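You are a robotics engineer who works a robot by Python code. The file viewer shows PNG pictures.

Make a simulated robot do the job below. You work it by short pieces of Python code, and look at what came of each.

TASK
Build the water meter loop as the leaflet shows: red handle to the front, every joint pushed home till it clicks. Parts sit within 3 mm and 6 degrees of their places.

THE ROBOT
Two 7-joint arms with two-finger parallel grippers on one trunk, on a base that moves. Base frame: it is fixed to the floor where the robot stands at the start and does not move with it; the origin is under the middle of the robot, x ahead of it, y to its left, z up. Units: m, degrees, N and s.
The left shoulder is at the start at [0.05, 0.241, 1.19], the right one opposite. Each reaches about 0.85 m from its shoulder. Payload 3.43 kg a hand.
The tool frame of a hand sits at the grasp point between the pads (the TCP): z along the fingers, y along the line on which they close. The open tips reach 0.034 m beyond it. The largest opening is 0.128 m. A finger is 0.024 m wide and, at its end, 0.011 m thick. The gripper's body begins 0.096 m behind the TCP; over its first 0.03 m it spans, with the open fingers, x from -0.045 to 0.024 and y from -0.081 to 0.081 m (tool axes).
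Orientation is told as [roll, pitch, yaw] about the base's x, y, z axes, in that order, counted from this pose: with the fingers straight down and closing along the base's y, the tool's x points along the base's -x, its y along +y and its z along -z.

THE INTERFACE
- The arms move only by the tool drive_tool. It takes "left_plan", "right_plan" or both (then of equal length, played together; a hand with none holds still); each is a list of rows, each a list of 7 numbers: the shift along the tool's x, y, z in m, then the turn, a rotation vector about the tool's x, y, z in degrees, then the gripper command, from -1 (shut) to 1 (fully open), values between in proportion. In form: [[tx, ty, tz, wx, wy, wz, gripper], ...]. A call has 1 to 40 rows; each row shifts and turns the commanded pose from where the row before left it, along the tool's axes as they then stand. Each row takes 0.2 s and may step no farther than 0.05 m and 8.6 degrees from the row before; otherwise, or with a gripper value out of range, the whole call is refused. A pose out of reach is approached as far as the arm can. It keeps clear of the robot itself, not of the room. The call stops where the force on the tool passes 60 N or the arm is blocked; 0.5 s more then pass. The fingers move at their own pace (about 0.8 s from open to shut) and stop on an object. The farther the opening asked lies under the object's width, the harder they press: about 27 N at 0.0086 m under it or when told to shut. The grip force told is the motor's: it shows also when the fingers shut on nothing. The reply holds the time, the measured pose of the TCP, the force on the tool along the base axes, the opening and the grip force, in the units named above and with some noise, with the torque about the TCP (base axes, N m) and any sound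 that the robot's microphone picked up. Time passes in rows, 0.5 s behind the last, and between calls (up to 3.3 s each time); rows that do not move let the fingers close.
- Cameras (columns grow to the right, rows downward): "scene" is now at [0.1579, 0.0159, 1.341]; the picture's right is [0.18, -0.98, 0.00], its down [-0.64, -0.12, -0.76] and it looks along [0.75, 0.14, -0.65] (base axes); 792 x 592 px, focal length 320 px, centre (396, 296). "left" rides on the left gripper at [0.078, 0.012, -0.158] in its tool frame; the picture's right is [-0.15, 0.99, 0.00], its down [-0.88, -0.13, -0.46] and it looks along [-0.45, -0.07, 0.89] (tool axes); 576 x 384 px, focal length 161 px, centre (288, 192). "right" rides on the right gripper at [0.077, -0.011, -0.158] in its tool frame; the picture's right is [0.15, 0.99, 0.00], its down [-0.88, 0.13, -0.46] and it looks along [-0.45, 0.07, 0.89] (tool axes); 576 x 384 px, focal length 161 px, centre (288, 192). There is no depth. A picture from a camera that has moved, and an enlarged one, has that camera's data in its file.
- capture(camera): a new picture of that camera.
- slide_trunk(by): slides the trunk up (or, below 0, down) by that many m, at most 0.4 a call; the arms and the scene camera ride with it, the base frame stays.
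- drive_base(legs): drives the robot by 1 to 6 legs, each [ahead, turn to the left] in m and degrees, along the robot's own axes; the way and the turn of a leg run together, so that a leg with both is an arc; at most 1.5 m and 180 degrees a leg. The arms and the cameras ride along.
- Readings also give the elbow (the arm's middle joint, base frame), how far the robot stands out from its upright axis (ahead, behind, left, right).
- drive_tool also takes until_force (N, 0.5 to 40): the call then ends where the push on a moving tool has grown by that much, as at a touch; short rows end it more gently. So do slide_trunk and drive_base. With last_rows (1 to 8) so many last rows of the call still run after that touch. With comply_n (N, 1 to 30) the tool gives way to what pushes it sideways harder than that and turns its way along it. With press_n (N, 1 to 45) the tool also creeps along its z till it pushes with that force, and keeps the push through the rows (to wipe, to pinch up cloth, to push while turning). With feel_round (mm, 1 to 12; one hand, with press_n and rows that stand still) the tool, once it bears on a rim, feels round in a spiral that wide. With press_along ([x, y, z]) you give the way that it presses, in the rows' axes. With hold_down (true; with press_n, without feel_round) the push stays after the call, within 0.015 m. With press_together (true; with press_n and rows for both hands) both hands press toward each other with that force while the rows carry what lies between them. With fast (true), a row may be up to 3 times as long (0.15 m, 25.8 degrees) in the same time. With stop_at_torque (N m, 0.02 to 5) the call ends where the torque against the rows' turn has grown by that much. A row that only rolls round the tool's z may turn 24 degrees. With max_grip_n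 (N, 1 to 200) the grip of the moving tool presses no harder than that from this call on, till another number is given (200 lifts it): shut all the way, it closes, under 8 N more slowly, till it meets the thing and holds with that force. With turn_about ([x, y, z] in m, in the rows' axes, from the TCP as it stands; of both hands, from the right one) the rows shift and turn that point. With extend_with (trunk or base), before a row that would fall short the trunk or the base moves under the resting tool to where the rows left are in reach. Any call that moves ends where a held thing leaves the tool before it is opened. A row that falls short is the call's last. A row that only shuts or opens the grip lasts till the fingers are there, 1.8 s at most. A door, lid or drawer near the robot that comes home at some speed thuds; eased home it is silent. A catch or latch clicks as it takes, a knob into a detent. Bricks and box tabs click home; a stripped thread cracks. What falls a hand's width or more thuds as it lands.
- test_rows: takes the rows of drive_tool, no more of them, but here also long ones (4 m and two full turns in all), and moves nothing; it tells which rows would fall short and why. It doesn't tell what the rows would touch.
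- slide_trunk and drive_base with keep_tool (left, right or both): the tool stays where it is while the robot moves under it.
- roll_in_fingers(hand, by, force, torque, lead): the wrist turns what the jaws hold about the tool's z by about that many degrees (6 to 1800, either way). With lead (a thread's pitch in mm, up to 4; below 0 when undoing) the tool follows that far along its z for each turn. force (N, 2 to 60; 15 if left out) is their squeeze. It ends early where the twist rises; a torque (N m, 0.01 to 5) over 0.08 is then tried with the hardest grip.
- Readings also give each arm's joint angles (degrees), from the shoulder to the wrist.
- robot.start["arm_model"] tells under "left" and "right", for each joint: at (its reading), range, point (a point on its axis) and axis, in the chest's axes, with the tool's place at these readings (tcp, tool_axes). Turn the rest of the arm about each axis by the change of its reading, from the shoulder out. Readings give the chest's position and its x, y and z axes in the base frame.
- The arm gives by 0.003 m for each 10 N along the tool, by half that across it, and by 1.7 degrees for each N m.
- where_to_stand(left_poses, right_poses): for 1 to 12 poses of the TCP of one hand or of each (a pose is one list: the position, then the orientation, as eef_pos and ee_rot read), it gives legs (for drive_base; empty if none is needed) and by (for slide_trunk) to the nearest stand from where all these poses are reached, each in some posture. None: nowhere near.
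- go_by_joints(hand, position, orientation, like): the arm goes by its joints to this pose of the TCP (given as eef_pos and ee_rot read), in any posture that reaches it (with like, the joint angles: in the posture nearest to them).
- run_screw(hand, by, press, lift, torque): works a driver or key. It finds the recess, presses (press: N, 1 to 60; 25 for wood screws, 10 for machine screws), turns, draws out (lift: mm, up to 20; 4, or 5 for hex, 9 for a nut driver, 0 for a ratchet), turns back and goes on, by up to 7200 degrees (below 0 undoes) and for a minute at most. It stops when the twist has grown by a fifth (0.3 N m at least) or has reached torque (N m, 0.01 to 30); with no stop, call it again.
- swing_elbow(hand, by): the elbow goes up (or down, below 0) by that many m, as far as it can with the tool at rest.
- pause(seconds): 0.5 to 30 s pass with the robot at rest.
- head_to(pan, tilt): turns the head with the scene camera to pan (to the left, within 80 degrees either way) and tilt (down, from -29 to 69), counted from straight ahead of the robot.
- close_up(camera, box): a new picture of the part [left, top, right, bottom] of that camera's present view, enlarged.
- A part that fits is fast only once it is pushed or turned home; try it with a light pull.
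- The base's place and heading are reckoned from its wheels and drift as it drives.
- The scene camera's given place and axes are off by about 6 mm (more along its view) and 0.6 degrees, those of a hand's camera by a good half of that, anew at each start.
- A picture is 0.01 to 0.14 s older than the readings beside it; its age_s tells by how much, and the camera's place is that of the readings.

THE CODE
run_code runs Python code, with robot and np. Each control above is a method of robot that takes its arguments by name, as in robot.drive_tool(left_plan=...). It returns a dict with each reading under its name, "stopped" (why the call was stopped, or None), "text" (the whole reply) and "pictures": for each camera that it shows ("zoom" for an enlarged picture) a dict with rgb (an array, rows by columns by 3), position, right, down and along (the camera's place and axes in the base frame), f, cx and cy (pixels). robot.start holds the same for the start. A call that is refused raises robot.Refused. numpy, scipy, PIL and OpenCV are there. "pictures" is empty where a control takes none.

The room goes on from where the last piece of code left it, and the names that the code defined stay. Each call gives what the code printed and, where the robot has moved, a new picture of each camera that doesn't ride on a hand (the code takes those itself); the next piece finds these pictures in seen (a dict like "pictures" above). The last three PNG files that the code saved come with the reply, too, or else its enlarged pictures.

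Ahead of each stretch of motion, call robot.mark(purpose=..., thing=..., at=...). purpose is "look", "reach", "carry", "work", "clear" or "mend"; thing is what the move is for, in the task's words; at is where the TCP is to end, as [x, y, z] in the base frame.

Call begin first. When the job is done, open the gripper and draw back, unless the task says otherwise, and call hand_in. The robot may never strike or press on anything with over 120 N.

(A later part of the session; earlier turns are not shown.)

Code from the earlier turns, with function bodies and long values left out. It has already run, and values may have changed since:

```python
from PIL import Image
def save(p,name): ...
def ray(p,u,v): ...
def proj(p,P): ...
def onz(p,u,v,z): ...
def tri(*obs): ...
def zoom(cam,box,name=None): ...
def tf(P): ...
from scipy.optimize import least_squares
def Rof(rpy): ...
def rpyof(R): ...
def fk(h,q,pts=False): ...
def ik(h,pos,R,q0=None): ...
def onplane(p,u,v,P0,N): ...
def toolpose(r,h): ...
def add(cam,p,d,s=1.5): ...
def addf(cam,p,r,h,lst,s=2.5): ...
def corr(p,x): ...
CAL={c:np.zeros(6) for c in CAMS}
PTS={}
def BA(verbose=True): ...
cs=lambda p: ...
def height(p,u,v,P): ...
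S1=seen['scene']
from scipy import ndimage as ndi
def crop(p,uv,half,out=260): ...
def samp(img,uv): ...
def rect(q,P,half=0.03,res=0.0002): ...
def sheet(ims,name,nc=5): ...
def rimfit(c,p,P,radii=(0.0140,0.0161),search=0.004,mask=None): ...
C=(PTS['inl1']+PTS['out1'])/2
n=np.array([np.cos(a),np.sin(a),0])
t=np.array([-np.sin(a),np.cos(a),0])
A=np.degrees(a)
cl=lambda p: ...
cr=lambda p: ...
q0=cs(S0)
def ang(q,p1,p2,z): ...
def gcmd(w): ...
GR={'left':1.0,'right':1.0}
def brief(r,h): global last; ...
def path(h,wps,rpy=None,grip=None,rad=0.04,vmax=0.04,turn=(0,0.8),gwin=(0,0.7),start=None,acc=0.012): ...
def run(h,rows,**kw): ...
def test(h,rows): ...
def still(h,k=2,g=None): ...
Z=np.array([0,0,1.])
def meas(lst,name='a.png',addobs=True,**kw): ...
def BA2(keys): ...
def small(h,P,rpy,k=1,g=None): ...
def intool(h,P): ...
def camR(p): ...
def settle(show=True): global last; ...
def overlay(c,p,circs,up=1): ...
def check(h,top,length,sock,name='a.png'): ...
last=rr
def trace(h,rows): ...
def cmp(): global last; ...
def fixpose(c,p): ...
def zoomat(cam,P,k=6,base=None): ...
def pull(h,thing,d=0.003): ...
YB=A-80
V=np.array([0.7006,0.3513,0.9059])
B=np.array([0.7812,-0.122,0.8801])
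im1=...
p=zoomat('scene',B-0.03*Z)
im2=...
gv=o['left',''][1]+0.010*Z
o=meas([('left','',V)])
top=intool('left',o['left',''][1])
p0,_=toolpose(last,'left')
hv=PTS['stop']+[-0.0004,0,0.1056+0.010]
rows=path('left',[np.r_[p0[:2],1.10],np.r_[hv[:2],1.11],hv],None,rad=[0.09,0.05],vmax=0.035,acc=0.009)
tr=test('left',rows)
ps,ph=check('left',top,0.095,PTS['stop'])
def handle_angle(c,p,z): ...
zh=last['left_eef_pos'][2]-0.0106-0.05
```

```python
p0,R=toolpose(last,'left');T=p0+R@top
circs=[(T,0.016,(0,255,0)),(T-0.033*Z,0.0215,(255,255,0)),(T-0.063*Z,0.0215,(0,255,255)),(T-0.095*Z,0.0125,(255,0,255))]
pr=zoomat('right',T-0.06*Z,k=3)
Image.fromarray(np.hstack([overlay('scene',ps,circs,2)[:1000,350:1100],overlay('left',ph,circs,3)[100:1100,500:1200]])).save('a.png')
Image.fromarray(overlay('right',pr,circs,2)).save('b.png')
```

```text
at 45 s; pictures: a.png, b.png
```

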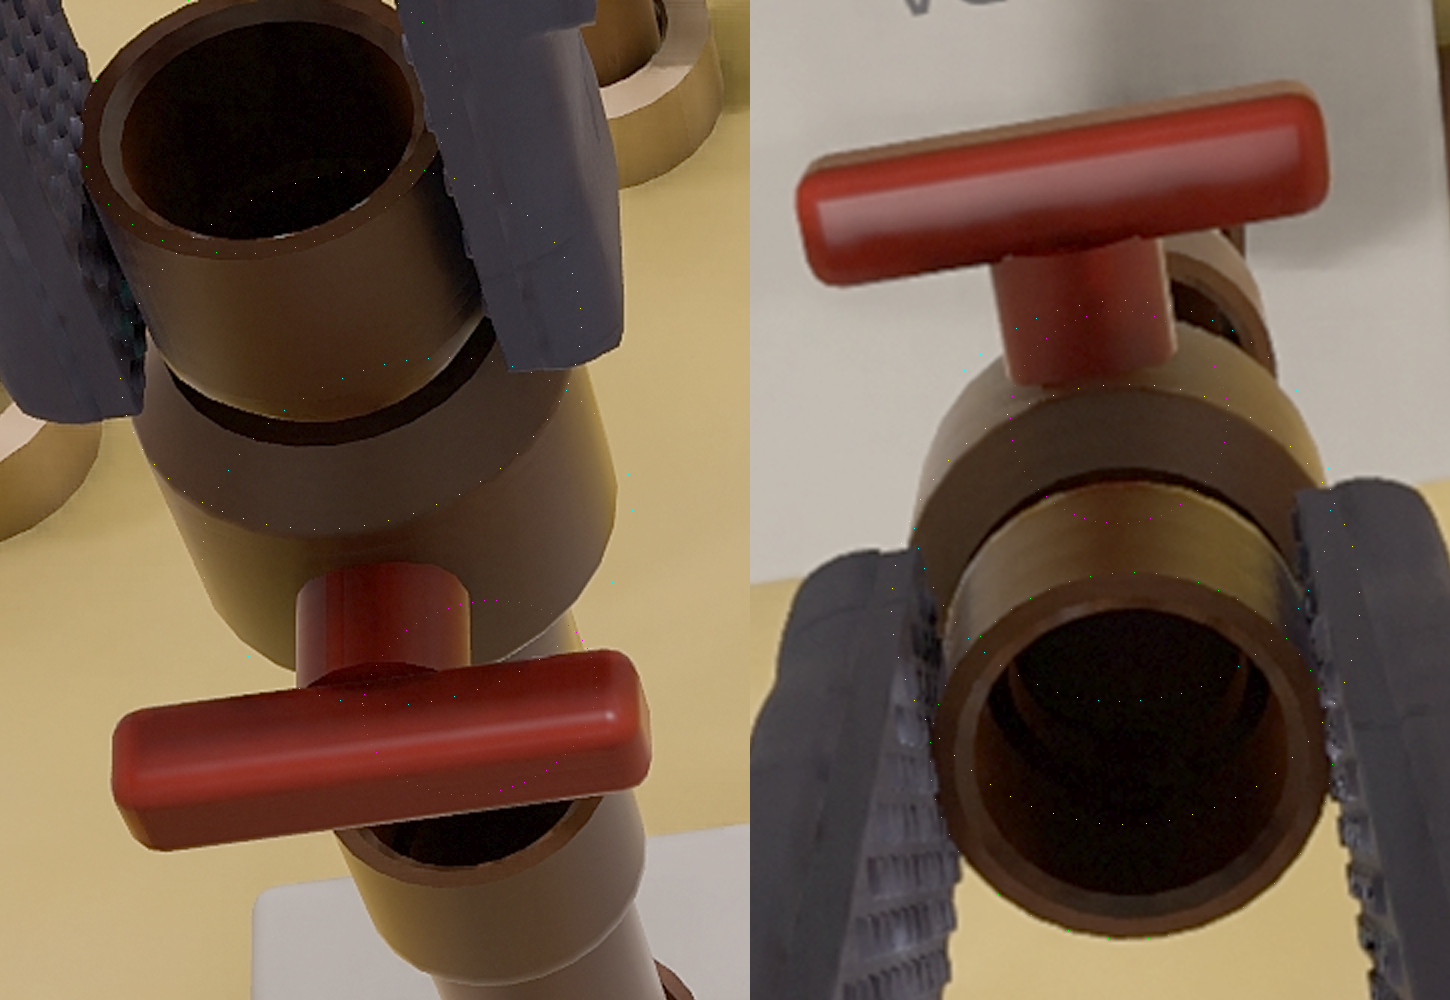

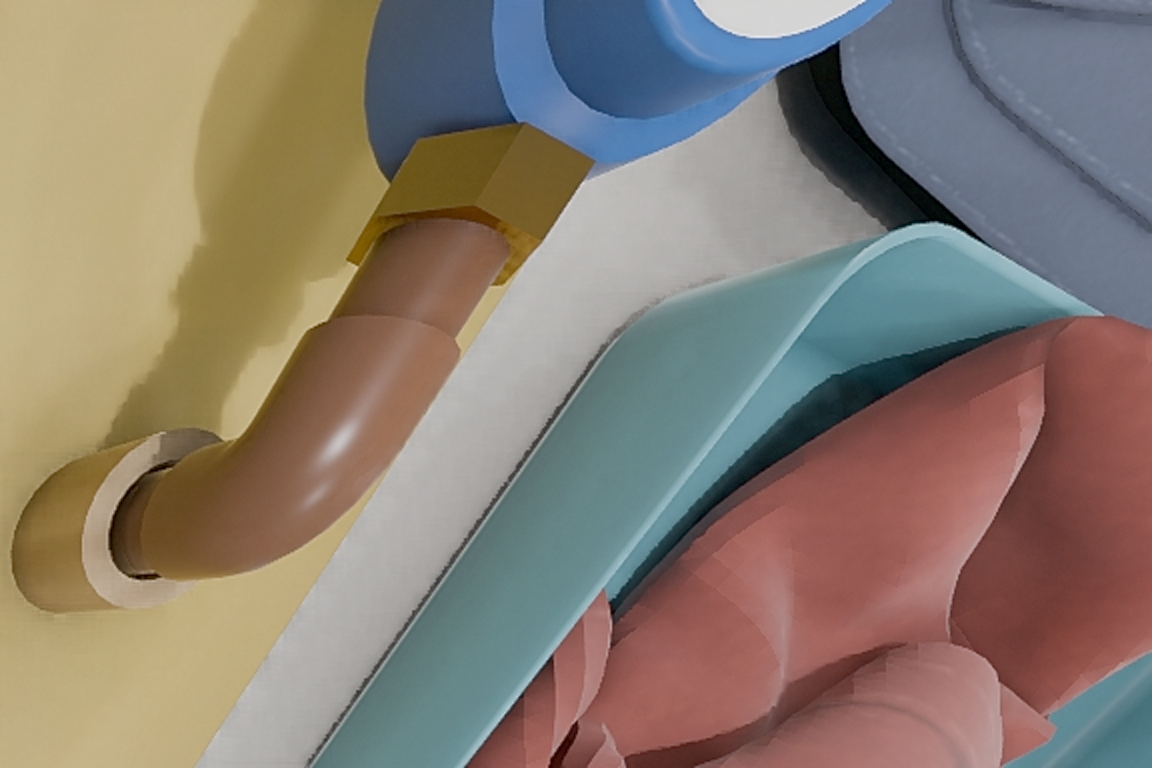

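```python
robot.mark(purpose="work",thing="valve with red handle",at=[0.581,0.191,1.043])
rows=small('left',p0+[-0.0023,0.0026,-0.005],None,2)+[[0,0,0.003,0,0,0,-1]]*12
r=run('left',rows,until_force=12)
```

```text
t 47.6 left [0.5817, 0.1921, 1.0429] [-0.2, 0.0, 21.4] F [0.3, -0.4, -8.9] T [-0.08, 0.03, -0.01] w 0.0314 g 27.0 stopped stopped in row 12 (left hand): the force on the tool changed by as much as was asked; the commanded pose now lies on the row's line, as far along as the tool got
    left joints allow a turn about the tool's z of: [270.0, -80.0]
    robot x, y, heading: [0.2434, 0.02, 9.1]
    chest position: [0.2449, 0.0209, 1.1894]
    heard: snap
    stops so far: 1
    stopped in row 12 (left hand): the force on the tool changed by as much as was asked; the commanded pose now lies on the row's line, as far along as the tool got
at 48 s; pictures: scene
```

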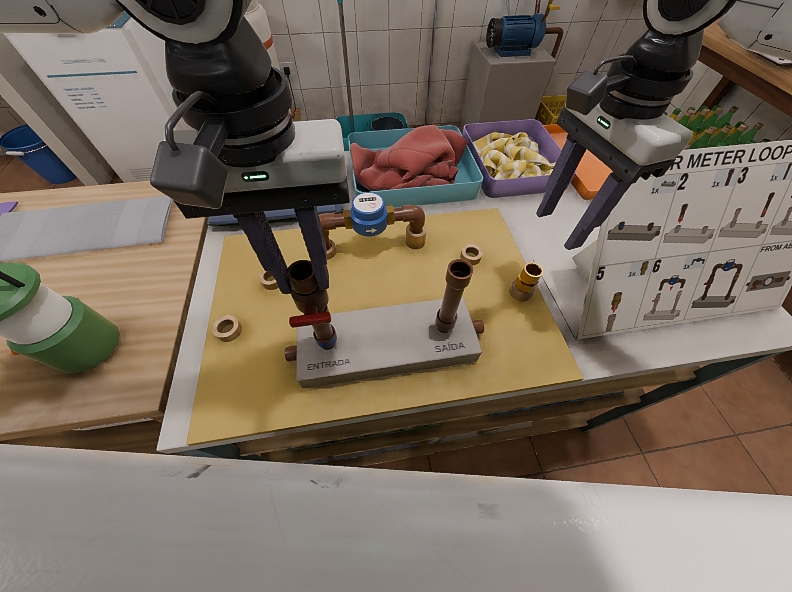

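```python
p0,_=toolpose(last,'left');YM=A-90
M=np.array([0.8301,0.1878,0.9282]);wm=M+0.065*Z
rowsL=still('left',2,gcmd(0.06));GR['left']=gcmd(0.06)
rowsL+=path('left',[np.r_[p0[:2],1.115],np.r_[wm[:2],1.10],wm],[0,0,YM],gcmd(0.095),rad=[0.04,0.07],turn=(0.15,0.95))
tr=test('left',rowsL);assert 'every row' in tr['text']
robot.mark(purpose="clear",thing="valve with red handle",at=wm.tolist())
r=run('left',rowsL);print(r['left_elbow'],r['left_joint angles'])
PTS['vtop']=PTS['stop']+0.075*Z
o=meas([('scene','',PTS['vtop']),('scene','l',PTS['ltop']),('right','',B)],addobs=False)
gb=np.array([0.7814,-0.1222,0.8901])
rowsR=path('right',[gb],[0,0,YB],gcmd(0.05),acc=0.008);test('right',rowsR)
Image.fromarray(np.hstack([robot.capture(camera=c)['pictures'][c]['rgb'] for c in('left','right')])).save('b.png')
E1=np.array([0.7012,-0.2212,0.806]);E2=np.array([0.8459,-0.167,1.0614])
for s_ in np.linspace(0.4,1,7): print(Rof([0,0,YB]).T@(E1+s_*(E2-E1)-gb))
```

```text
19 rows: every row is in reach
t 52.7 left [0.8302, 0.187, 0.9965] [-0.2, 0.3, -68.2] F [0.1, 0.3, -0.9] T [-0.02, -0.01, 0.03] w 0.0952 g 0.0 stopped None
    left joints allow a turn about the tool's z of: [130.0, -210.0]
    robot x, y, heading: [0.2434, 0.02, 9.1]
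    chest position: [0.2446, 0.0207, 1.1894]
    stops so far: 1
[0.563, 0.3183, 1.2142] [94.6, 4.4, -90.6, 43.4, 93.3, -93.6, -38.2]
scene  [0.5834 0.1927 1.032 ] d [2.  1.3 0. ] [13.98 16.08]
scene l [0.652  0.0149 1.001 ] d [ 0.3 -0.1  0. ] [14.03 16.13]
right  [ 0.7811 -0.123   0.8801] d [-0.1 -1.   0. ] [13.95 16.04]
8 rows: every row is in reach
[-0.0542 -0.0595 -0.0181]
[-0.0572 -0.0443 -0.0436]
[-0.0601 -0.0292 -0.0691]
[-0.0631 -0.014  -0.0947]
[-0.066   0.0012 -0.1202]
[-0.069   0.0163 -0.1458]
[-0.0719  0.0315 -0.1713]
at 53 s; pictures: scene, a.png, b.png
```

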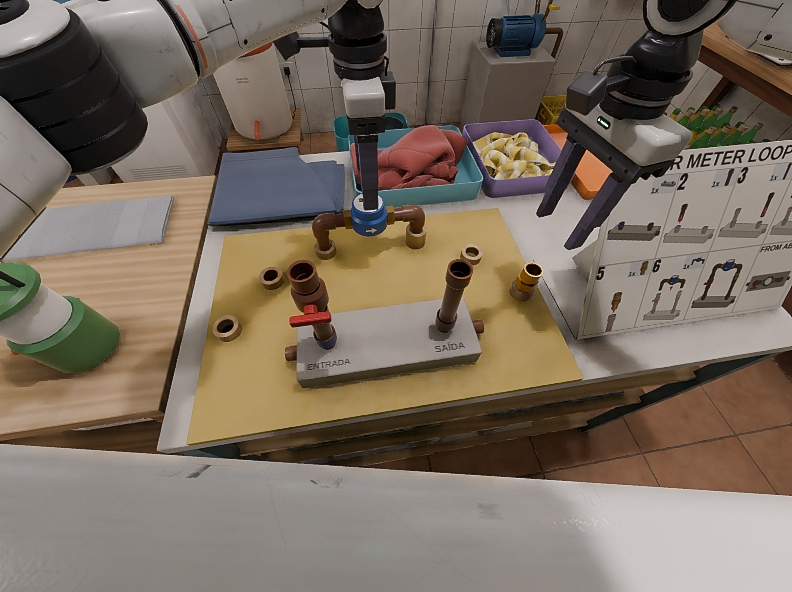

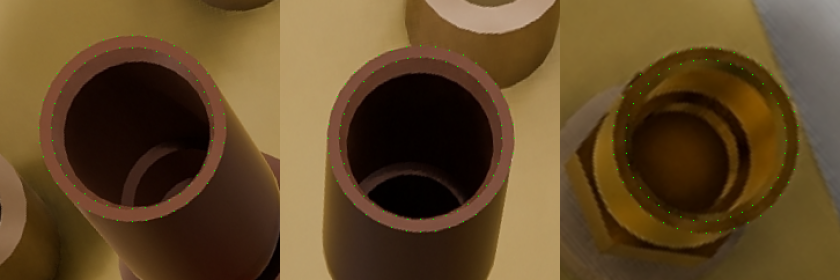

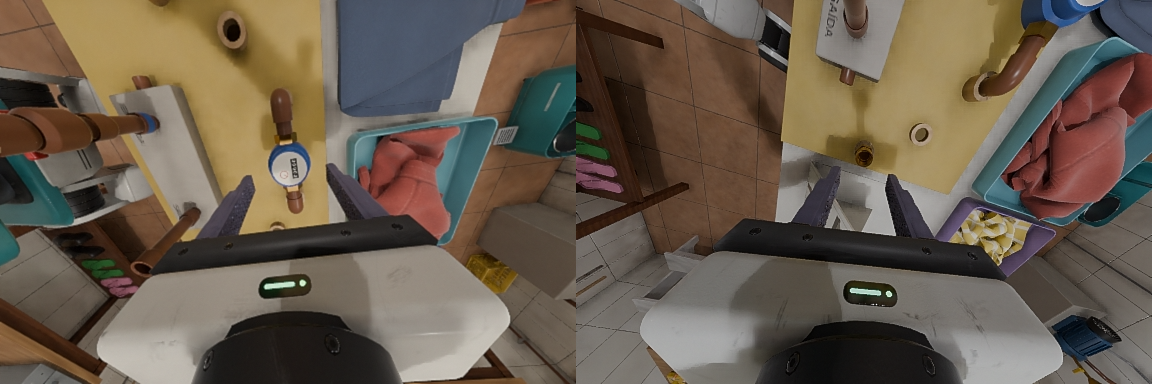

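```python
robot.mark(purpose="reach",thing="brass fitting",at=gb.tolist())
r=run('right',path('right',[gb],[0,0,YB],gcmd(0.05),acc=0.008))
o=meas([('right','',B)]);top=intool('right',o['right',''][1]);print(top)
assert np.abs(top[:2]).max()<0.004 and np.linalg.norm(r['right_force'])<3
r=run('right',small('right',o['right',''][1]+0.010*Z,None,1,gcmd(0.04))+still('right',2,-1))
o=meas([('right','',B)]);top=intool('right',o['right',''][1]);print(top)
p0,_=toolpose(last,'right');rp=last['right_ee_rot']
hv=PTS['ltop']+[0,0,0.069+top[2]+0.010]
rows=path('right',[np.r_[p0[:2],1.12],np.r_[hv[:2],1.125],hv],[rp[0],rp[1],rp[2]+60],rad=[0.09,0.05],vmax=0.035,acc=0.009,turn=(0.4,0.92))
test('right',rows)
for p,R,g in trace('right',rows): print(tf(p),rpyof(R).round(0))
```

```text
t 54.7 right [0.7822, -0.1198, 0.892] [-0.2, -0.2, -58.3] F [-0.6, -0.4, 0.3] T [0.0, 0.0, -0.01] w 0.0502 g 0.0 stopped None
    right joints allow a turn about the tool's z of: [50.0, -280.0]
    robot x, y, heading: [0.2434, 0.02, 9.1]
    chest position: [0.2446, 0.0208, 1.1896]
    stops so far: 1
right  [ 0.7816 -0.1216  0.8801] d [0.4 0.4 0. ] [14.  16.1]
[-0.0012 -0.0014  0.0119]
t 55.8 right [0.7803, -0.1231, 0.8908] [-0.2, -0.3, -58.2] F [0.1, 0.0, 1.1] T [-0.06, -0.04, 0.01] w 0.0318 g 26.8 stopped None
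    left_mean force: [0.04, -0.32, 0.19]
    right_mean force: [0.56, -0.45, 1.19]
    right joints allow a turn about the tool's z of: [50.0, -280.0]
    robot x, y, heading: [0.2434, 0.02, 9.1]
    chest position: [0.2446, 0.0208, 1.1896]
    stops so far: 1
right  [ 0.7805 -0.1239  0.8801] d [-0.7 -1.9  0. ] [14.05 16.16]
[-0.0007 -0.0002  0.0107]
18 rows: every row is in reach
[ 0.0689 -0.2708  0.8945] [ -0.  -0. -58.]
[ 0.0689 -0.2708  0.9055] [ -0.  -0. -58.]
[ 0.0689 -0.2708  0.9239] [ -0.  -0. -58.]
[ 0.0689 -0.2708  0.9497] [ -0.  -0. -58.]
[ 0.0689 -0.2708  0.9783] [ -0.  -0. -58.]
[ 0.0689 -0.2708  1.0069] [ -0.  -0. -58.]
[ 0.0689 -0.2706  1.0355] [ -0.  -0. -58.]
[ 0.0675 -0.2671  1.0638] [ -0.  -0. -55.]
[ 0.0632 -0.2562  1.0898] [ -0.  -0. -50.]
[ 0.0556 -0.2368  1.1091] [ -0.  -0. -43.]
[ 0.0459 -0.212   1.1193] [ -0.  -0. -35.]
[ 0.0355 -0.1856  1.1224] [ -0.  -0. -27.]
[ 0.0251 -0.159   1.1232] [ -0.  -0. -19.]
[ 0.0147 -0.1323  1.1236] [ -0.  -0. -12.]
[ 0.0056 -0.1091  1.1179] [-0. -0. -5.]
[ 0.001  -0.0974  1.1051] [-0. -0. -0.]
[ 0.0001 -0.0952  1.0944] [-0. -0.  2.]
[ 0.0001 -0.0951  1.0907] [-0. -0.  2.]
at 56 s; pictures: scene, a.png
```

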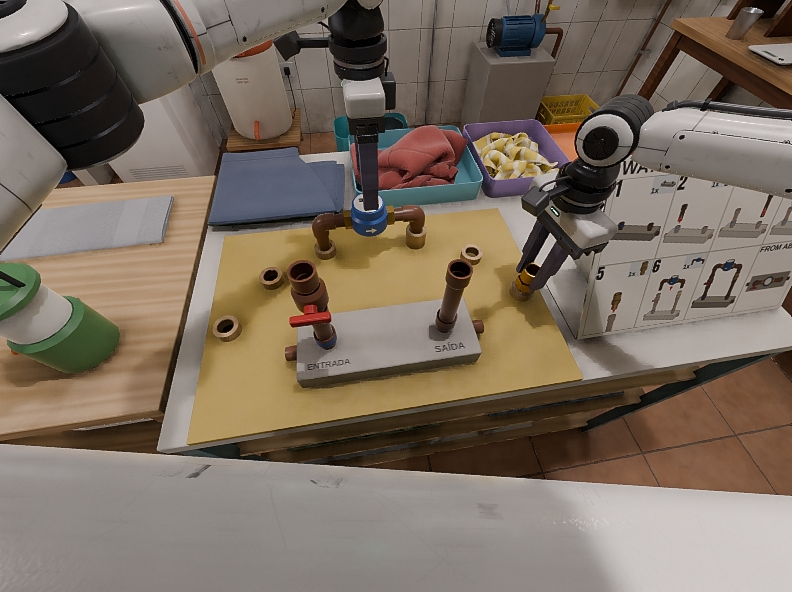

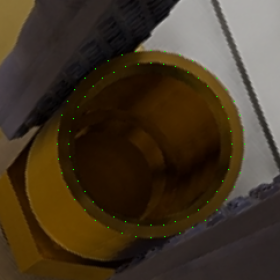

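```python
rows=path('right',[np.r_[p0[:2]+[0.001,0.003],1.12],np.r_[hv[:2],1.125],hv],[0,0,rp[2]+60],rad=[0.09,0.05],vmax=0.035,acc=0.009,turn=(0.4,0.92))
robot.mark(purpose="carry",thing="brass fitting",at=hv.tolist())
r=run('right',rows)
ps,ph=check('right',top,0.069,PTS['ltop'])
```

```text
t 59.7 right [0.6522, 0.0146, 1.0897] [0.2, 0.3, 2.0] F [-0.3, 0.1, -1.3] T [0.0, 0.0, -0.02] w 0.0318 g 26.5 stopped None
    right joints allow a turn about the tool's z of: [90.0, -260.0]
    robot x, y, heading: [0.2434, 0.02, 9.1]
    chest position: [0.2452, 0.0192, 1.1889]
    stops so far: 1
tip [0.6528 0.0144 1.01  ] tip-sock [ 1.1 -0.6  9. ]
at 60 s; pictures: scene, a.png
```

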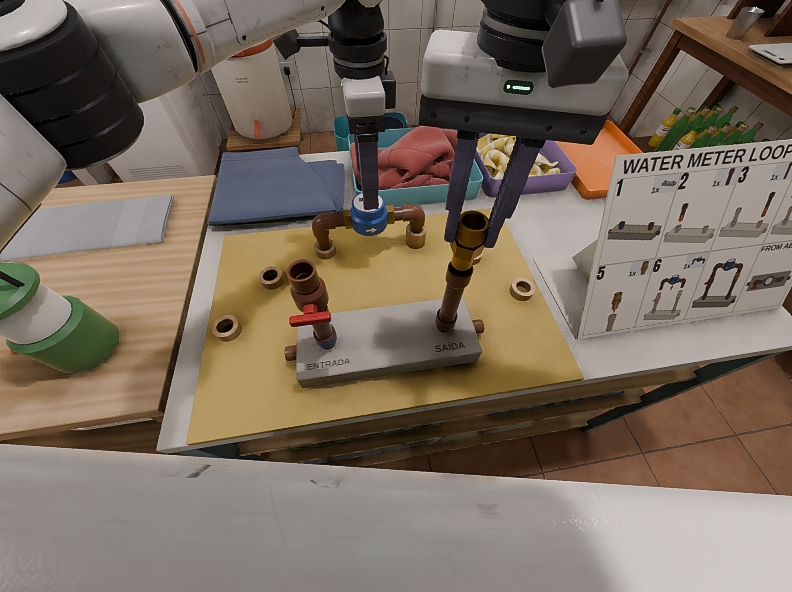

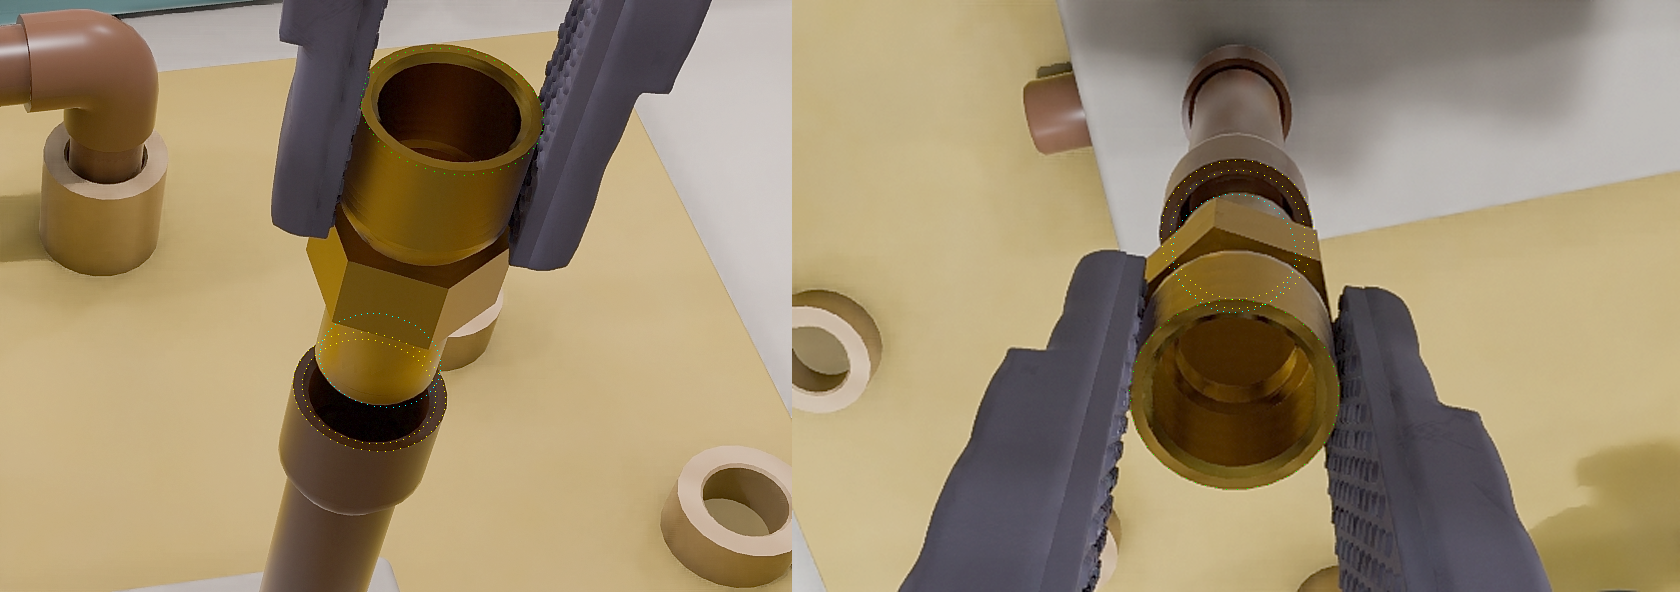

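```python
hx=np.mean([ang(cs(ps),(347,262),(447,286),1.051),ang(cs(ps),(332,320),(431,349),1.033)]);print('hex',hx,'want',A-30)
p0,_=toolpose(last,'right');rp=last['right_ee_rot']
robot.mark(purpose="work",thing="brass fitting",at=[0.6515,0.015,1.061])
rows=small('right',p0+[-0.0008,0.0002,-0.005],[0.1,0.15,rp[2]+float(np.clip(A-30-hx,-4,4))],2)+[[0,0,0.003,0,0,0,-1]]*12
r=run('right',rows,until_force=12)
```

```text
hex -7.225 want -8.43662258639672
t 62.6 right [0.6522, 0.0147, 1.066] [0.3, -0.1, 0.5] F [-1.9, -1.5, -1.1] T [-0.06, 0.08, -0.01] w 0.0318 g 26.8 stopped stopped in row 12 (right hand): the force on the tool changed by as much as was asked; the commanded pose now lies on the row's line, as far along as the tool got
    right joints allow a turn about the tool's z of: [120.0, -260.0]
    robot x, y, heading: [0.2434, 0.02, 9.1]
    chest position: [0.245, 0.0191, 1.1888]
    stops so far: 1
    stopped in row 12 (right hand): the force on the tool changed by as much as was asked; the commanded pose now lies on the row's line, as far along as the tool got
at 63 s; pictures: scene
```

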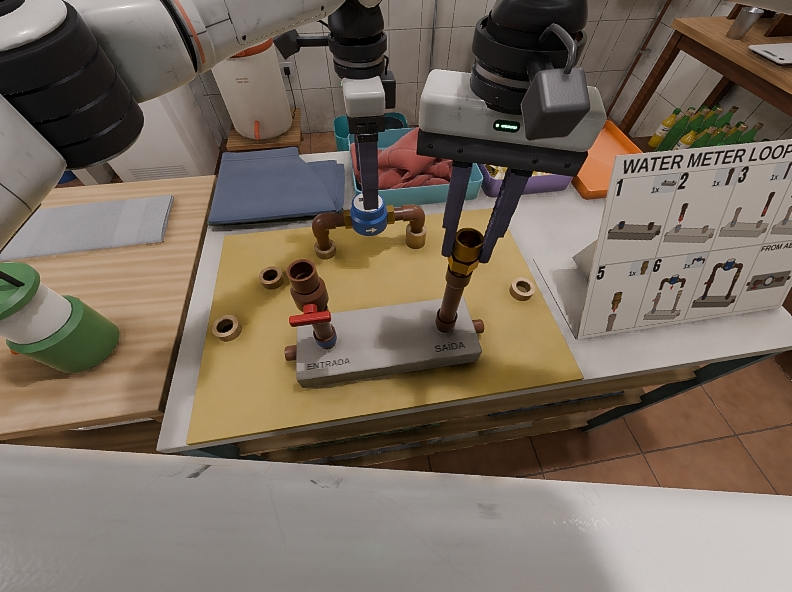

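```python
robot.mark(purpose="work",thing="brass fitting",at=[0.6515,0.015,1.061])
r=run('right',[[0,0,0.002,0,0,0,-1]]*7+still('right',2),until_force=25)
```

```text
t 64.5 right [0.6512, 0.0135, 1.0609] [0.4, -0.3, 0.4] F [-1.6, -1.7, 19.2] T [-0.17, 0.15, -0.04] w 0.0318 g 26.8 stopped None
    left_mean force: [0.26, -0.02, 0.53]
    right_mean force: [-1.84, -2.67, 18.87]
    right joints allow a turn about the tool's z of: [120.0, -260.0]
    robot x, y, heading: [0.2434, 0.02, 9.1]
    chest position: [0.2444, 0.0186, 1.1867]
    heard: snap
    stops so far: 1
at 65 s; pictures: scene
```

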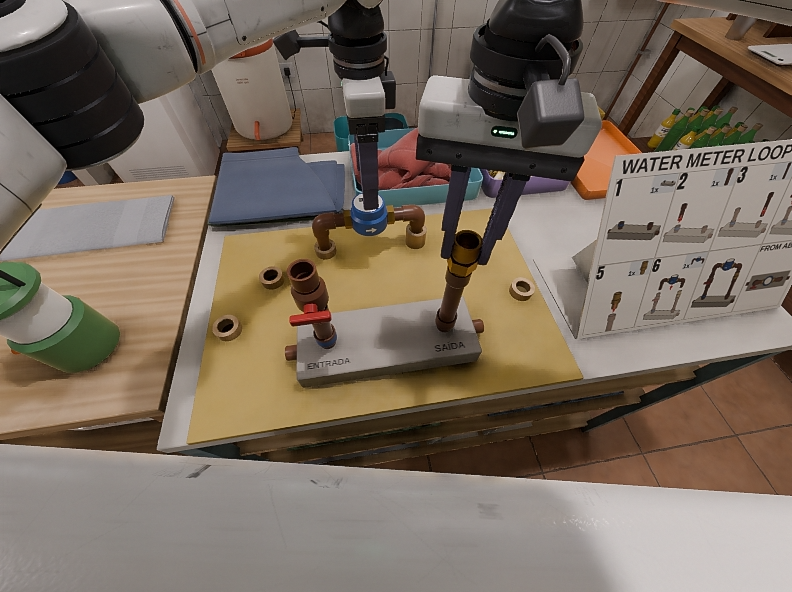

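```python
ok=pull('right','brass fitting',0.0115);assert ok
p0,_=toolpose(last,'right')
pk=C-0.27*t-0.03*n+1.15*Z
rowsR=still('right',2,gcmd(0.06));GR['right']=gcmd(0.06)
rowsR+=path('right',[np.r_[p0[:2],1.145],pk],None,1.0,rad=0.04)
tr=test('right',rowsR);assert 'every row' in tr['text']
robot.mark(purpose="clear",thing="brass fitting",at=pk.tolist())
r=run('right',rowsR)
PTS['btop']=PTS['ltop']+0.049*Z
o=meas([('scene','v',PTS['vtop']),('scene','b',PTS['btop']),('right','v',PTS['vtop']),('right','b',PTS['btop'])],addobs=False)
def trio(o,key): return tri(*[(corr(p,CAL[c]),*proj(corr(p,CAL[c]),Pc)) for (c,k),(p,Pc) in o.items() if k==key])
print(trio(o,'v'),trio(o,'b'));cmp()
```

```text
t 65.4 right [0.6516, 0.0139, 1.0611] [0.2, 0.1, 0.4] F [-1.6, -1.8, -5.4] T [-0.15, 0.12, -0.05] w 0.0318 g 27.3 stopped None
    left_mean force: [0.11, -0.12, -0.25]
    right_mean force: [-1.88, -1.55, -4.34]
    right joints allow a turn about the tool's z of: [120.0, -260.0]
    robot x, y, heading: [0.2434, 0.02, 9.1]
    chest position: [0.2458, 0.0198, 1.1876]
    stops so far: 1
pull -4.34 0.00019999999999997797
12 rows: every row is in reach
t 69.5 right [0.6899, -0.1576, 1.1515] [0.3, -0.3, 0.4] F [-0.6, -0.4, -0.4] T [-0.02, 0.05, 0.01] w 0.1278 g 0.1 stopped None
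    right joints allow a turn about the tool's z of: [110.0, -240.0]
    robot x, y, heading: [0.2434, 0.02, 9.1]
    chest position: [0.2457, 0.02, 1.1878]
    stops so far: 1
scene v [0.5834 0.1927 1.032 ] d [2.  1.3 0. ] [13.98 16.08]
scene b [0.6536 0.0147 1.05  ] d [ 1.9 -0.3  0. ] [14.05 16.16]
right v [0.5828 0.1945 1.032 ] d [1.4 3.1 0. ] [14.12 16.23]
right b [0.6533 0.0161 1.05  ] d [1.6 1.1 0. ] [14.15 16.28]
(array([0.5828, 0.1923, 1.0333]), [0.0003253201259119584, 0.00032532012591197294]) (array([0.6529, 0.015 , 1.051 ]), [0.0003166580223007196, 0.0003166580223006174])
left [0.8293, 0.1878, 0.9954] pic-read [-0.3  0.7  0.3] [ 0.04  0.04 -0.  ]
right [0.6899, -0.1576, 1.1515] pic-read [-0.5  1.  -1.6] [ 0.07  0.04 -0.08]
at 70 s; pictures: scene, a.png
```

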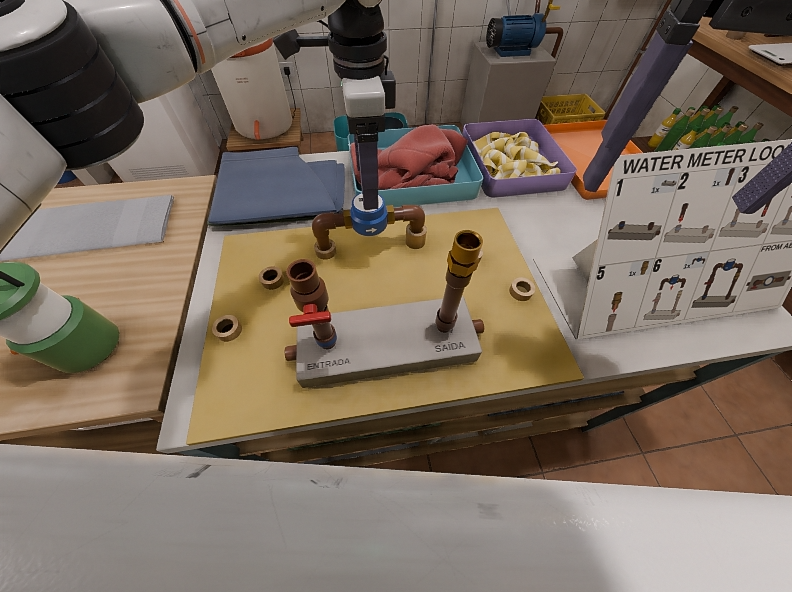

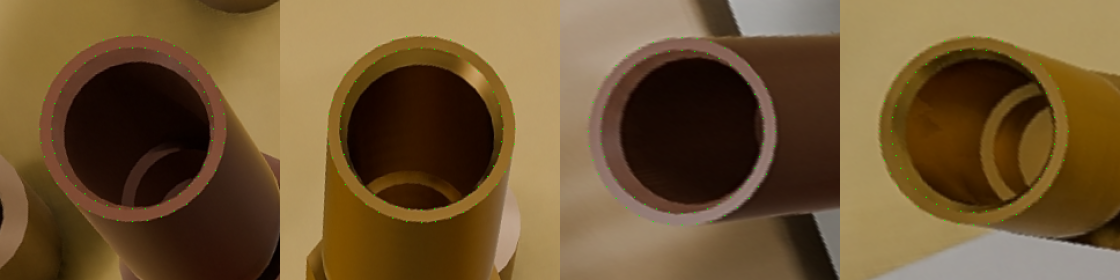

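```python
PTS['vtop']=np.array([0.5825,0.1922,1.0328]);PTS['btop']=np.array([0.6525,0.015,1.0506])
o=meas([('left','d',M)],addobs=False,radii=(0.026,))
HL=np.array([0.7949,0.2761,0.829]);HR=np.array([0.8648,0.0995,0.847])
circs=[(M,0.026,(0,255,0)),(M-0.024*Z,0.033,(255,255,0)),(M-0.060*Z,0.033,(0,255,255)),(HL,0.0215,(255,0,0)),(HR,0.0215,(255,0,0))]
ps=zoomat('scene',M-0.05*Z,k=5);ph=zoomat('left',M-0.03*Z,k=2.2)
Image.fromarray(np.hstack([overlay('scene',ps,circs),overlay('left',ph,circs,592/384)])).save('b.png')
print(tf(tri((cs(S1),362,193),(q0,361,237))[0]),tf(M))
```

```text
left d [0.8294 0.1887 0.9282] d [-0.7  0.9  0. ] [26.11]
[0.2782 0.0154 0.9145] [0.2295 0.0001 0.9282]
at 70 s; pictures: a.png, b.png
```

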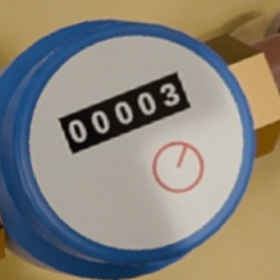

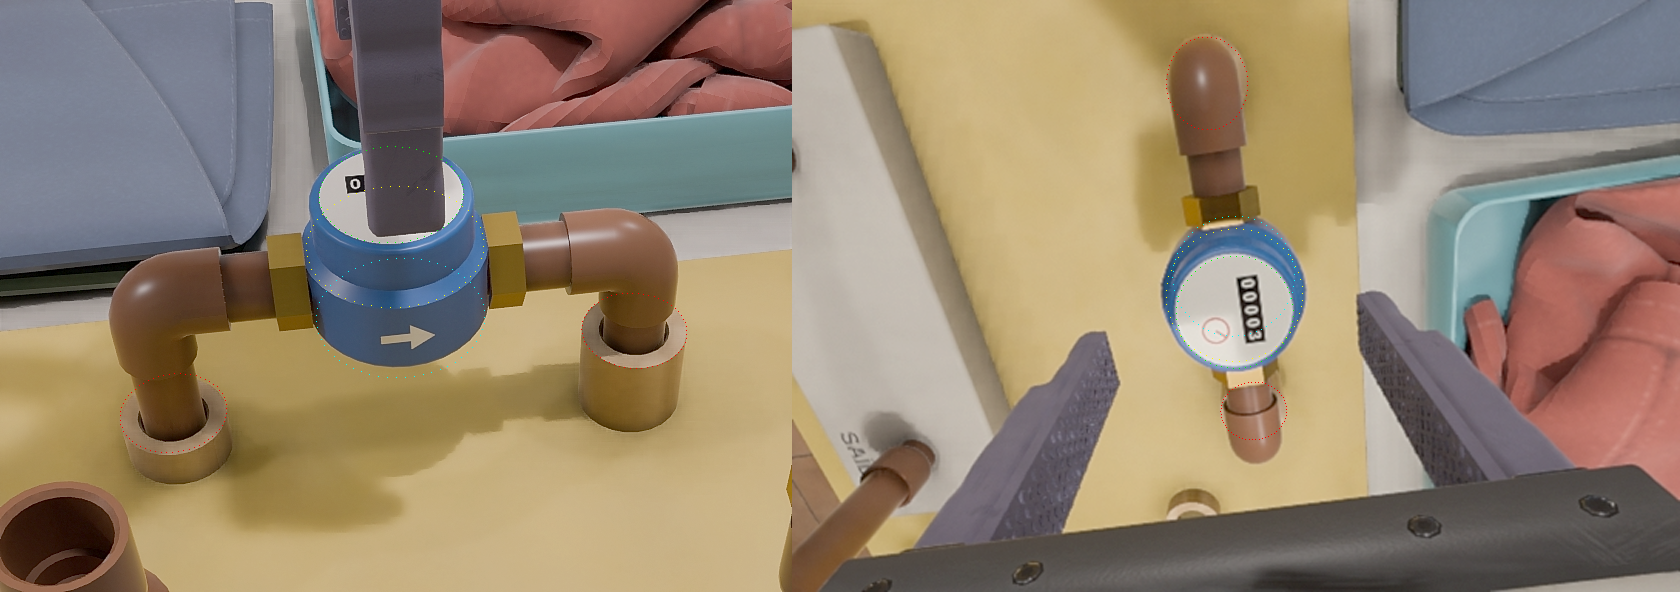

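```python
M=np.array([0.8296,0.1882,0.9282]);gm=np.r_[M[:2],0.892]
rows=path('left',[gm],[0,0,YM],gcmd(0.09),acc=0.008)
mid=(PTS['vtop']+PTS['btop'])/2;hv=np.r_[mid[:2],1.124]
rows2=path('left',[np.r_[gm[:2],1.13],np.r_[hv[:2],1.16],hv],None,rad=[0.14,0.05],vmax=0.035,acc=0.008,start=(gm,Rof([0,0,YM])))
tr=test('left',rows+rows2+[[0,0,0.04,0,0,0,0]]);assert 'every row' in tr['text']
robot.mark(purpose="reach",thing="water meter",at=gm.tolist())
r=run('left',rows)
o=meas([('left','',M)],radii=(0.026,));top=intool('left',o['left',''][1]);print(top)
assert np.abs(top[:2]).max()<0.005 and np.linalg.norm(r['left_force'])<3
r=run('left',small('left',np.r_[o['left',''][1][:2],0.892],None,1,gcmd(0.075))+still('left',2,-1))
o=meas([('left','',M)],radii=(0.026,));top=intool('left',o['left',''][1]);print(top)
```

```text
27 rows: every row is in reach
t 71.4 left [0.8321, 0.1883, 0.8912] [-0.1, 0.0, -68.3] F [-0.1, -0.4, -0.2] T [0.04, 0.02, 0.01] w 0.0896 g 0.1 stopped None
    left joints allow a turn about the tool's z of: [130.0, -210.0]
    robot x, y, heading: [0.2434, 0.02, 9.1]
    chest position: [0.2457, 0.02, 1.1878]
    stops so far: 1
left  [0.8311 0.1888 0.9282] d [1.5 0.6 0. ] [25.97]
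[ 0.0008 -0.0008 -0.037 ]
t 72.9 left [0.8299, 0.1868, 0.8937] [-0.1, 0.0, -68.4] F [0.5, -0.3, -0.1] T [-0.03, 0.03, -0.05] w 0.0698 g 27.6 stopped None
    left_mean force: [0.6, 0.04, 0.25]
    right_mean force: [-0.42, 0.0, -0.31]
    left joints allow a turn about the tool's z of: [130.0, -210.0]
    robot x, y, heading: [0.2434, 0.02, 9.1]
    chest position: [0.2457, 0.02, 1.1878]
    stops so far: 1
left  [0.8299 0.1863 0.9282] d [ 0.3 -1.9  0. ] [26.2]
[-0.0005 -0.0002 -0.0345]
at 73 s; pictures: scene, a.png
```

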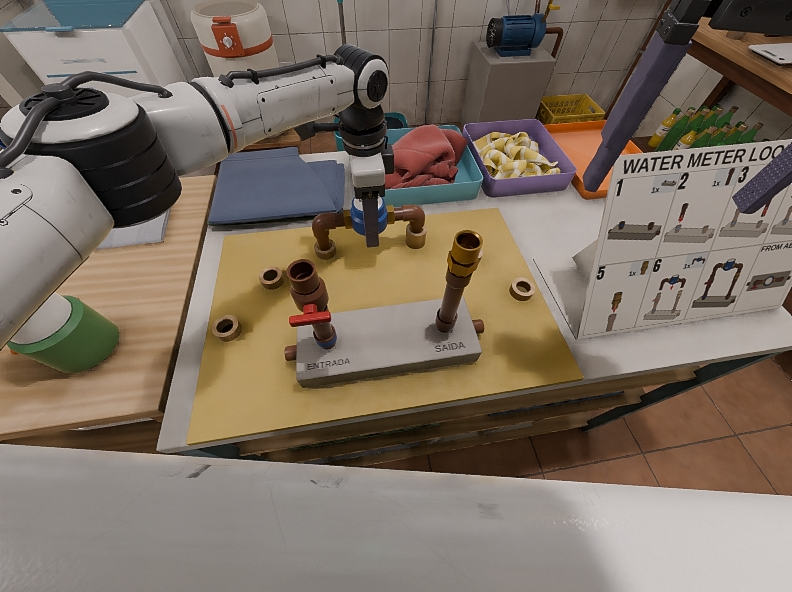

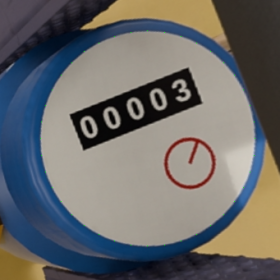

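```python
p0,_=toolpose(last,'left');hv=np.r_[mid[:2],1.129]
rows=path('left',[np.r_[p0[:2],1.145],np.r_[hv[:2],1.165],hv],None,rad=[0.15,0.05],vmax=0.032,acc=0.007)
robot.mark(purpose="carry",thing="water meter",at=hv.tolist())
r=run('left',rows)
def bridge(name='a.png'):
    p0,R=toolpose(last,'left');T=p0+R@top
    TL=T+R@[0.095,0,0.1172];TR=T+R@[-0.095,0,0.0992];ims=[];pics={}
    for c in('scene','right'):
        for k,tip,sock in(('L',TL,PTS['vtop']),('R',TR,PTS['btop'])):
            p=zoomat(c,tip);pics[c,k]=p;q=corr(p,CAL[c]);up=700/(0.075*p['f']/((tip-p['position'])@p['along']))
            im=overlay(c,p,[(tip,0.0125,(0,255,255)),(sock,0.016,(255,255,0)),(sock,0.014,(255,255,0))],up);u,v=(proj(q,tip)*up).astype(int)
            im=np.pad(im,((350,350),(350,350),(0,0)));ims.append(im[v+50:v+650,u:u+700])
    sheet(ims,name,2);print('L',(TL-PTS['vtop'])*1000,'R',(TR-PTS['btop'])*1000);return pics,TL,TR
pics,TL,TR=bridge()
```

```text
t 77.0 left [0.6157, 0.1053, 1.1277] [-0.1, 0.0, -68.4] F [0.8, 0.0, -4.3] T [-0.01, -0.01, 0.03] w 0.0698 g 26.7 stopped None
    left joints allow a turn about the tool's z of: [180.0, -200.0]
    robot x, y, heading: [0.2434, 0.02, 9.1]
    chest position: [0.2459, 0.0201, 1.1877]
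    stops so far: 1
L [-1.9479  0.8564 12.2002] R [-1.975   1.4104 12.4002]
at 77 s; pictures: scene, a.png
```

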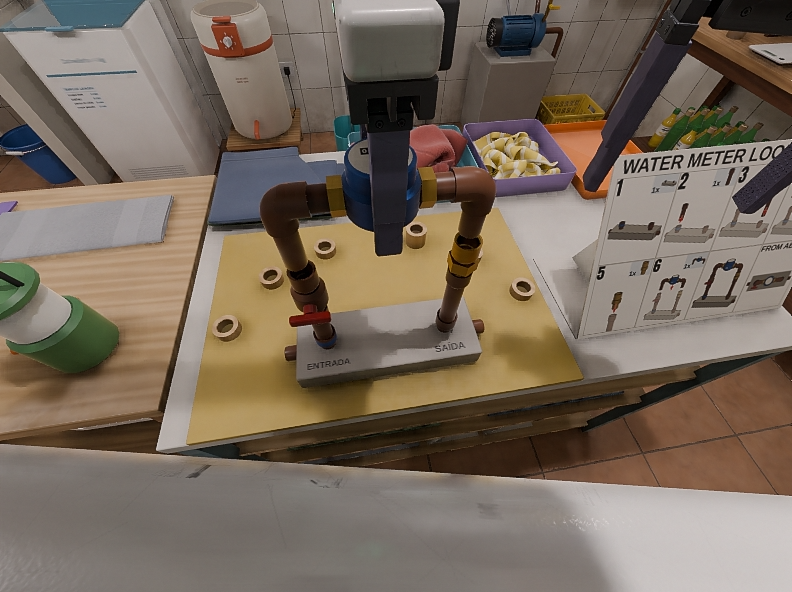

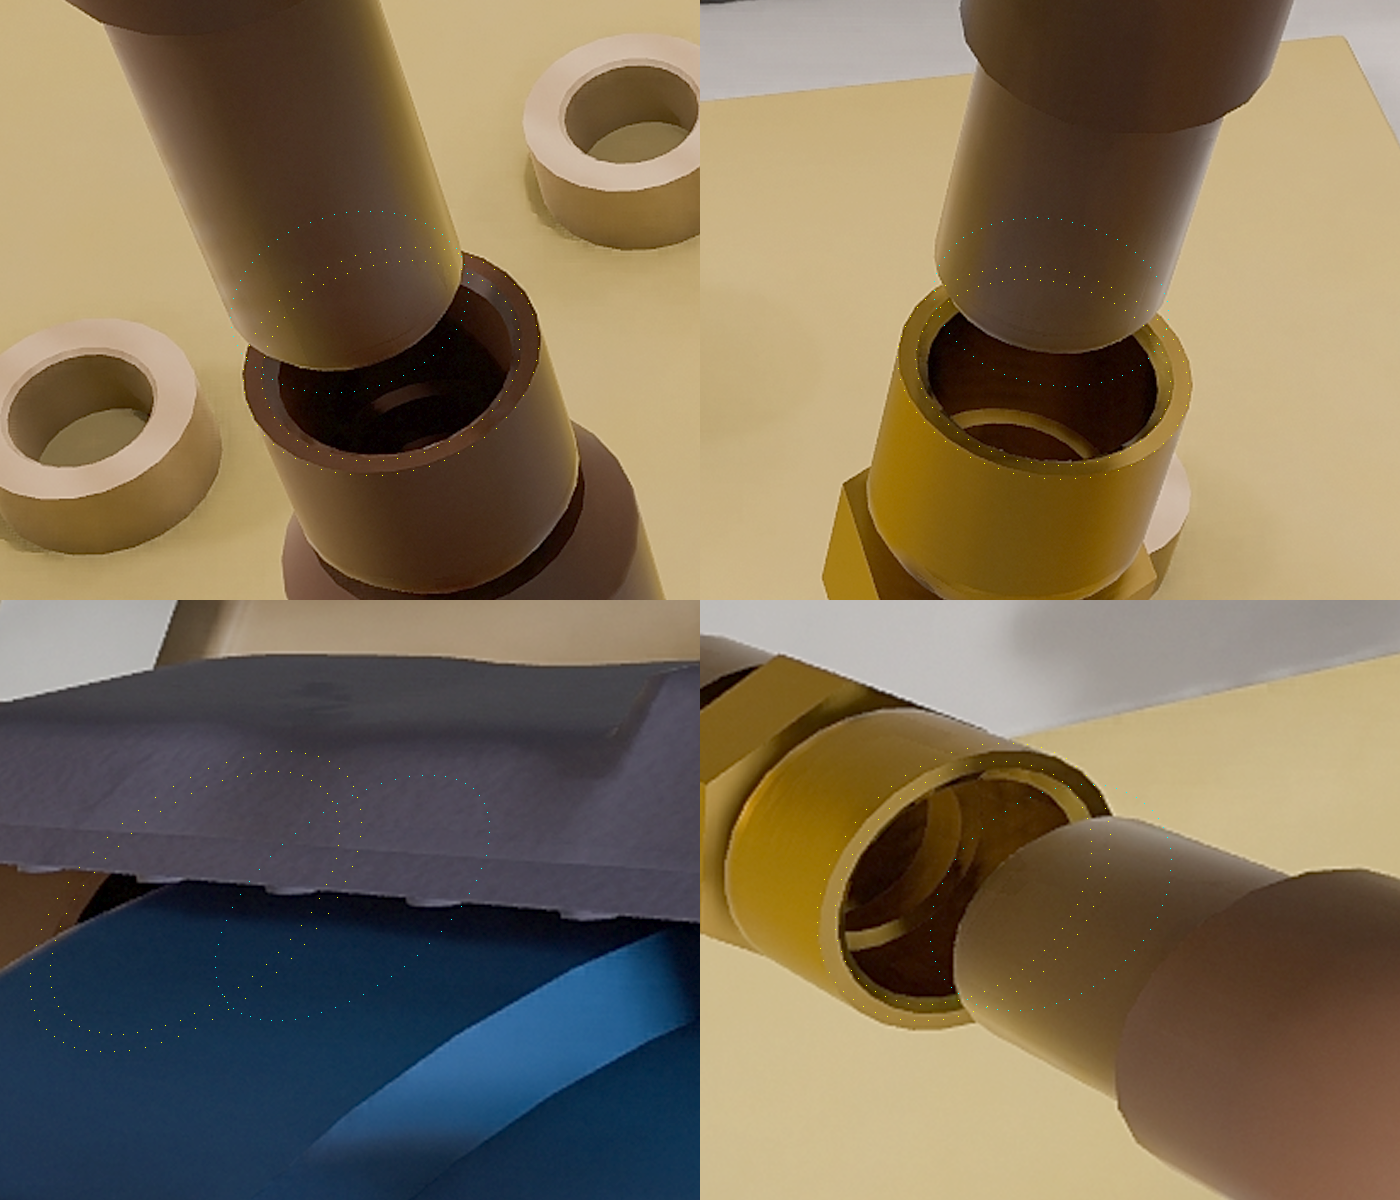

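```python
def tile2pic(c,k,pts):
    p=pics[c,k];tip=TL if k=='L' else TR;q=corr(p,CAL[c]);up=700/(0.075*p['f']/((tip-p['position'])@p['along']));u,v=(proj(q,tip)*up).astype(int)
    return q,[((x%700+u-350)/up,(y%600+v-300)/up) for x,y in pts]
ims=[];sh={}
for c,k,S in(('scene','L','vtop'),('scene','R','btop'),('right','R','btop')):
    Pc,uv,rs,vis=rimfit(c,pics[c,k],PTS[S],search=0.002);sh[c,k]=Pc-PTS[S];ims.append(vis);print(c,k,sh[c,k]*1000,rs*1000)
sil={('scene','L'):[(105,28),(235,330),(382,5),(461,255)],('scene','R'):[(975,68),(936,245),(1222,120),(1163,305)],('right','R'):[(1150,820),(1290,877),(975,1015),(1115,1098)]}
arc={('scene','L'):[(260,353),(320,371),(380,362),(430,333)],('scene','R'):[(960,313),(1010,344),(1070,353),(1130,338)],('right','R'):[(954,965),(975,895),(1030,843),(1090,819)]}
def f(x):
    res=[];tips={'L':PTS['vtop']+x[:3]/1000,'R':PTS['btop']+x[3:6]/1000}
    for (c,k),pts in sil.items():
        q,uv=tile2pic(c,k,pts);P=tips[k]+sh[c,k]
        for u,v in uv:
            o_,d=ray(q,u,v);N=np.cross(d,Z);N/=np.linalg.norm(N);res.append(abs((P-o_)@N)*1000-x[6])
        q,uv=tile2pic(c,k,arc[c,k])
        for u,v in uv: res.append(np.linalg.norm(onz(q,u,v,P[2])-P)*1000-x[6])
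    res.append(np.linalg.norm((tips['L']-tips['R'])[:2])*1000-190.3)
    return res
s=least_squares(f,[0,0,12,0,0,12,12.5]);print(s.x,np.round(s.fun,2))
p0,R=toolpose(last,'left');T=p0+R@top
ph=zoomat('left',T+0.05*t-0.04*Z,k=2.2)
circs=[(T,0.026,(0,255,0)),(T+0.095*t-0.039*Z,0.016,(0,255,255)),(PTS['vtop']-0.033*Z,0.0215,(255,255,0))]
Image.fromarray(overlay('left',ph,circs,2)).save('b.png');sheet(ims,'a.png',3)
```

```text
scene L [0.6064 0.2215 0.    ] [13.9759 16.0723]
scene R [ 0.6575 -0.2194  0.    ] [14.0361 16.1415]
right R [0.8382 0.9697 0.    ] [14.1239 16.2425]
[ 0.5276  2.605  11.394  -0.5919  2.4807 15.0928 12.4237] [-0.01  0.16  0.32 -0.11  0.01 -0.02 -0.    0.02  0.14 -0.14  0.04  0.1
 -0.02  0.13  0.03  0.05  0.2  -0.27 -0.47  0.22 -0.01  0.06 -0.21 -0.22
 -0.07]
at 77 s; pictures: b.png, a.png
```

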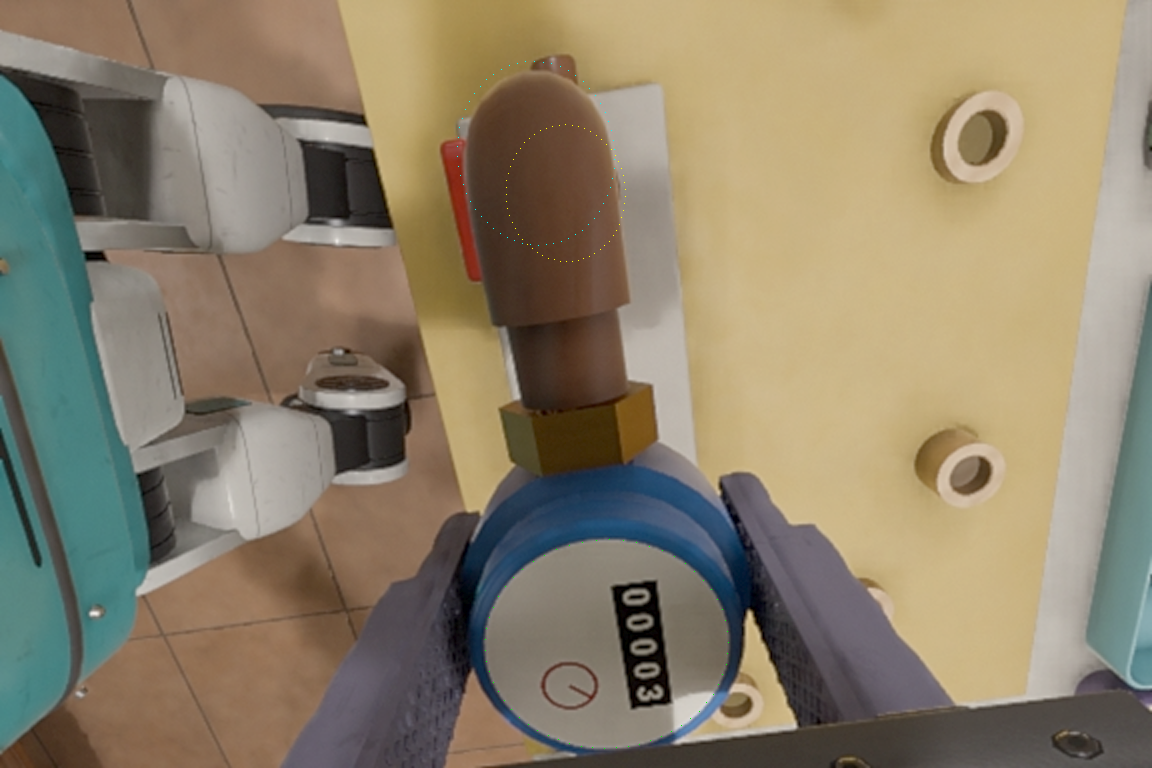

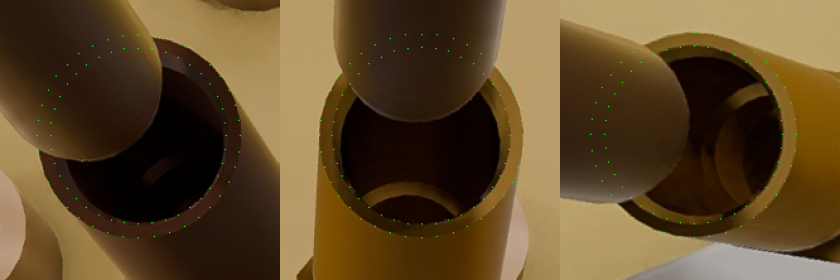

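```python
ph=zoomat('left',T+0.095*t-0.04*Z,k=4.5);save(ph,'a.png')
q=cl(ph)
print(proj(q,C+0.16*t+0.828*Z),proj(q,T+0.095*t-0.039*Z),proj(q,T+0.064*t-0.039*Z))
print('BL',tf(PTS['BL0']+PTS['inl1']-PTS['in0']))
ps=zoomat('scene',C+0.15*t+0.84*Z);save(ps,'b.png')
```

```text
[307.3069 104.9769] [287.9336 189.6786] [314.8666 354.1304]
BL [0.0527 0.1449 0.8477]
at 77 s; pictures: a.png, b.png
```

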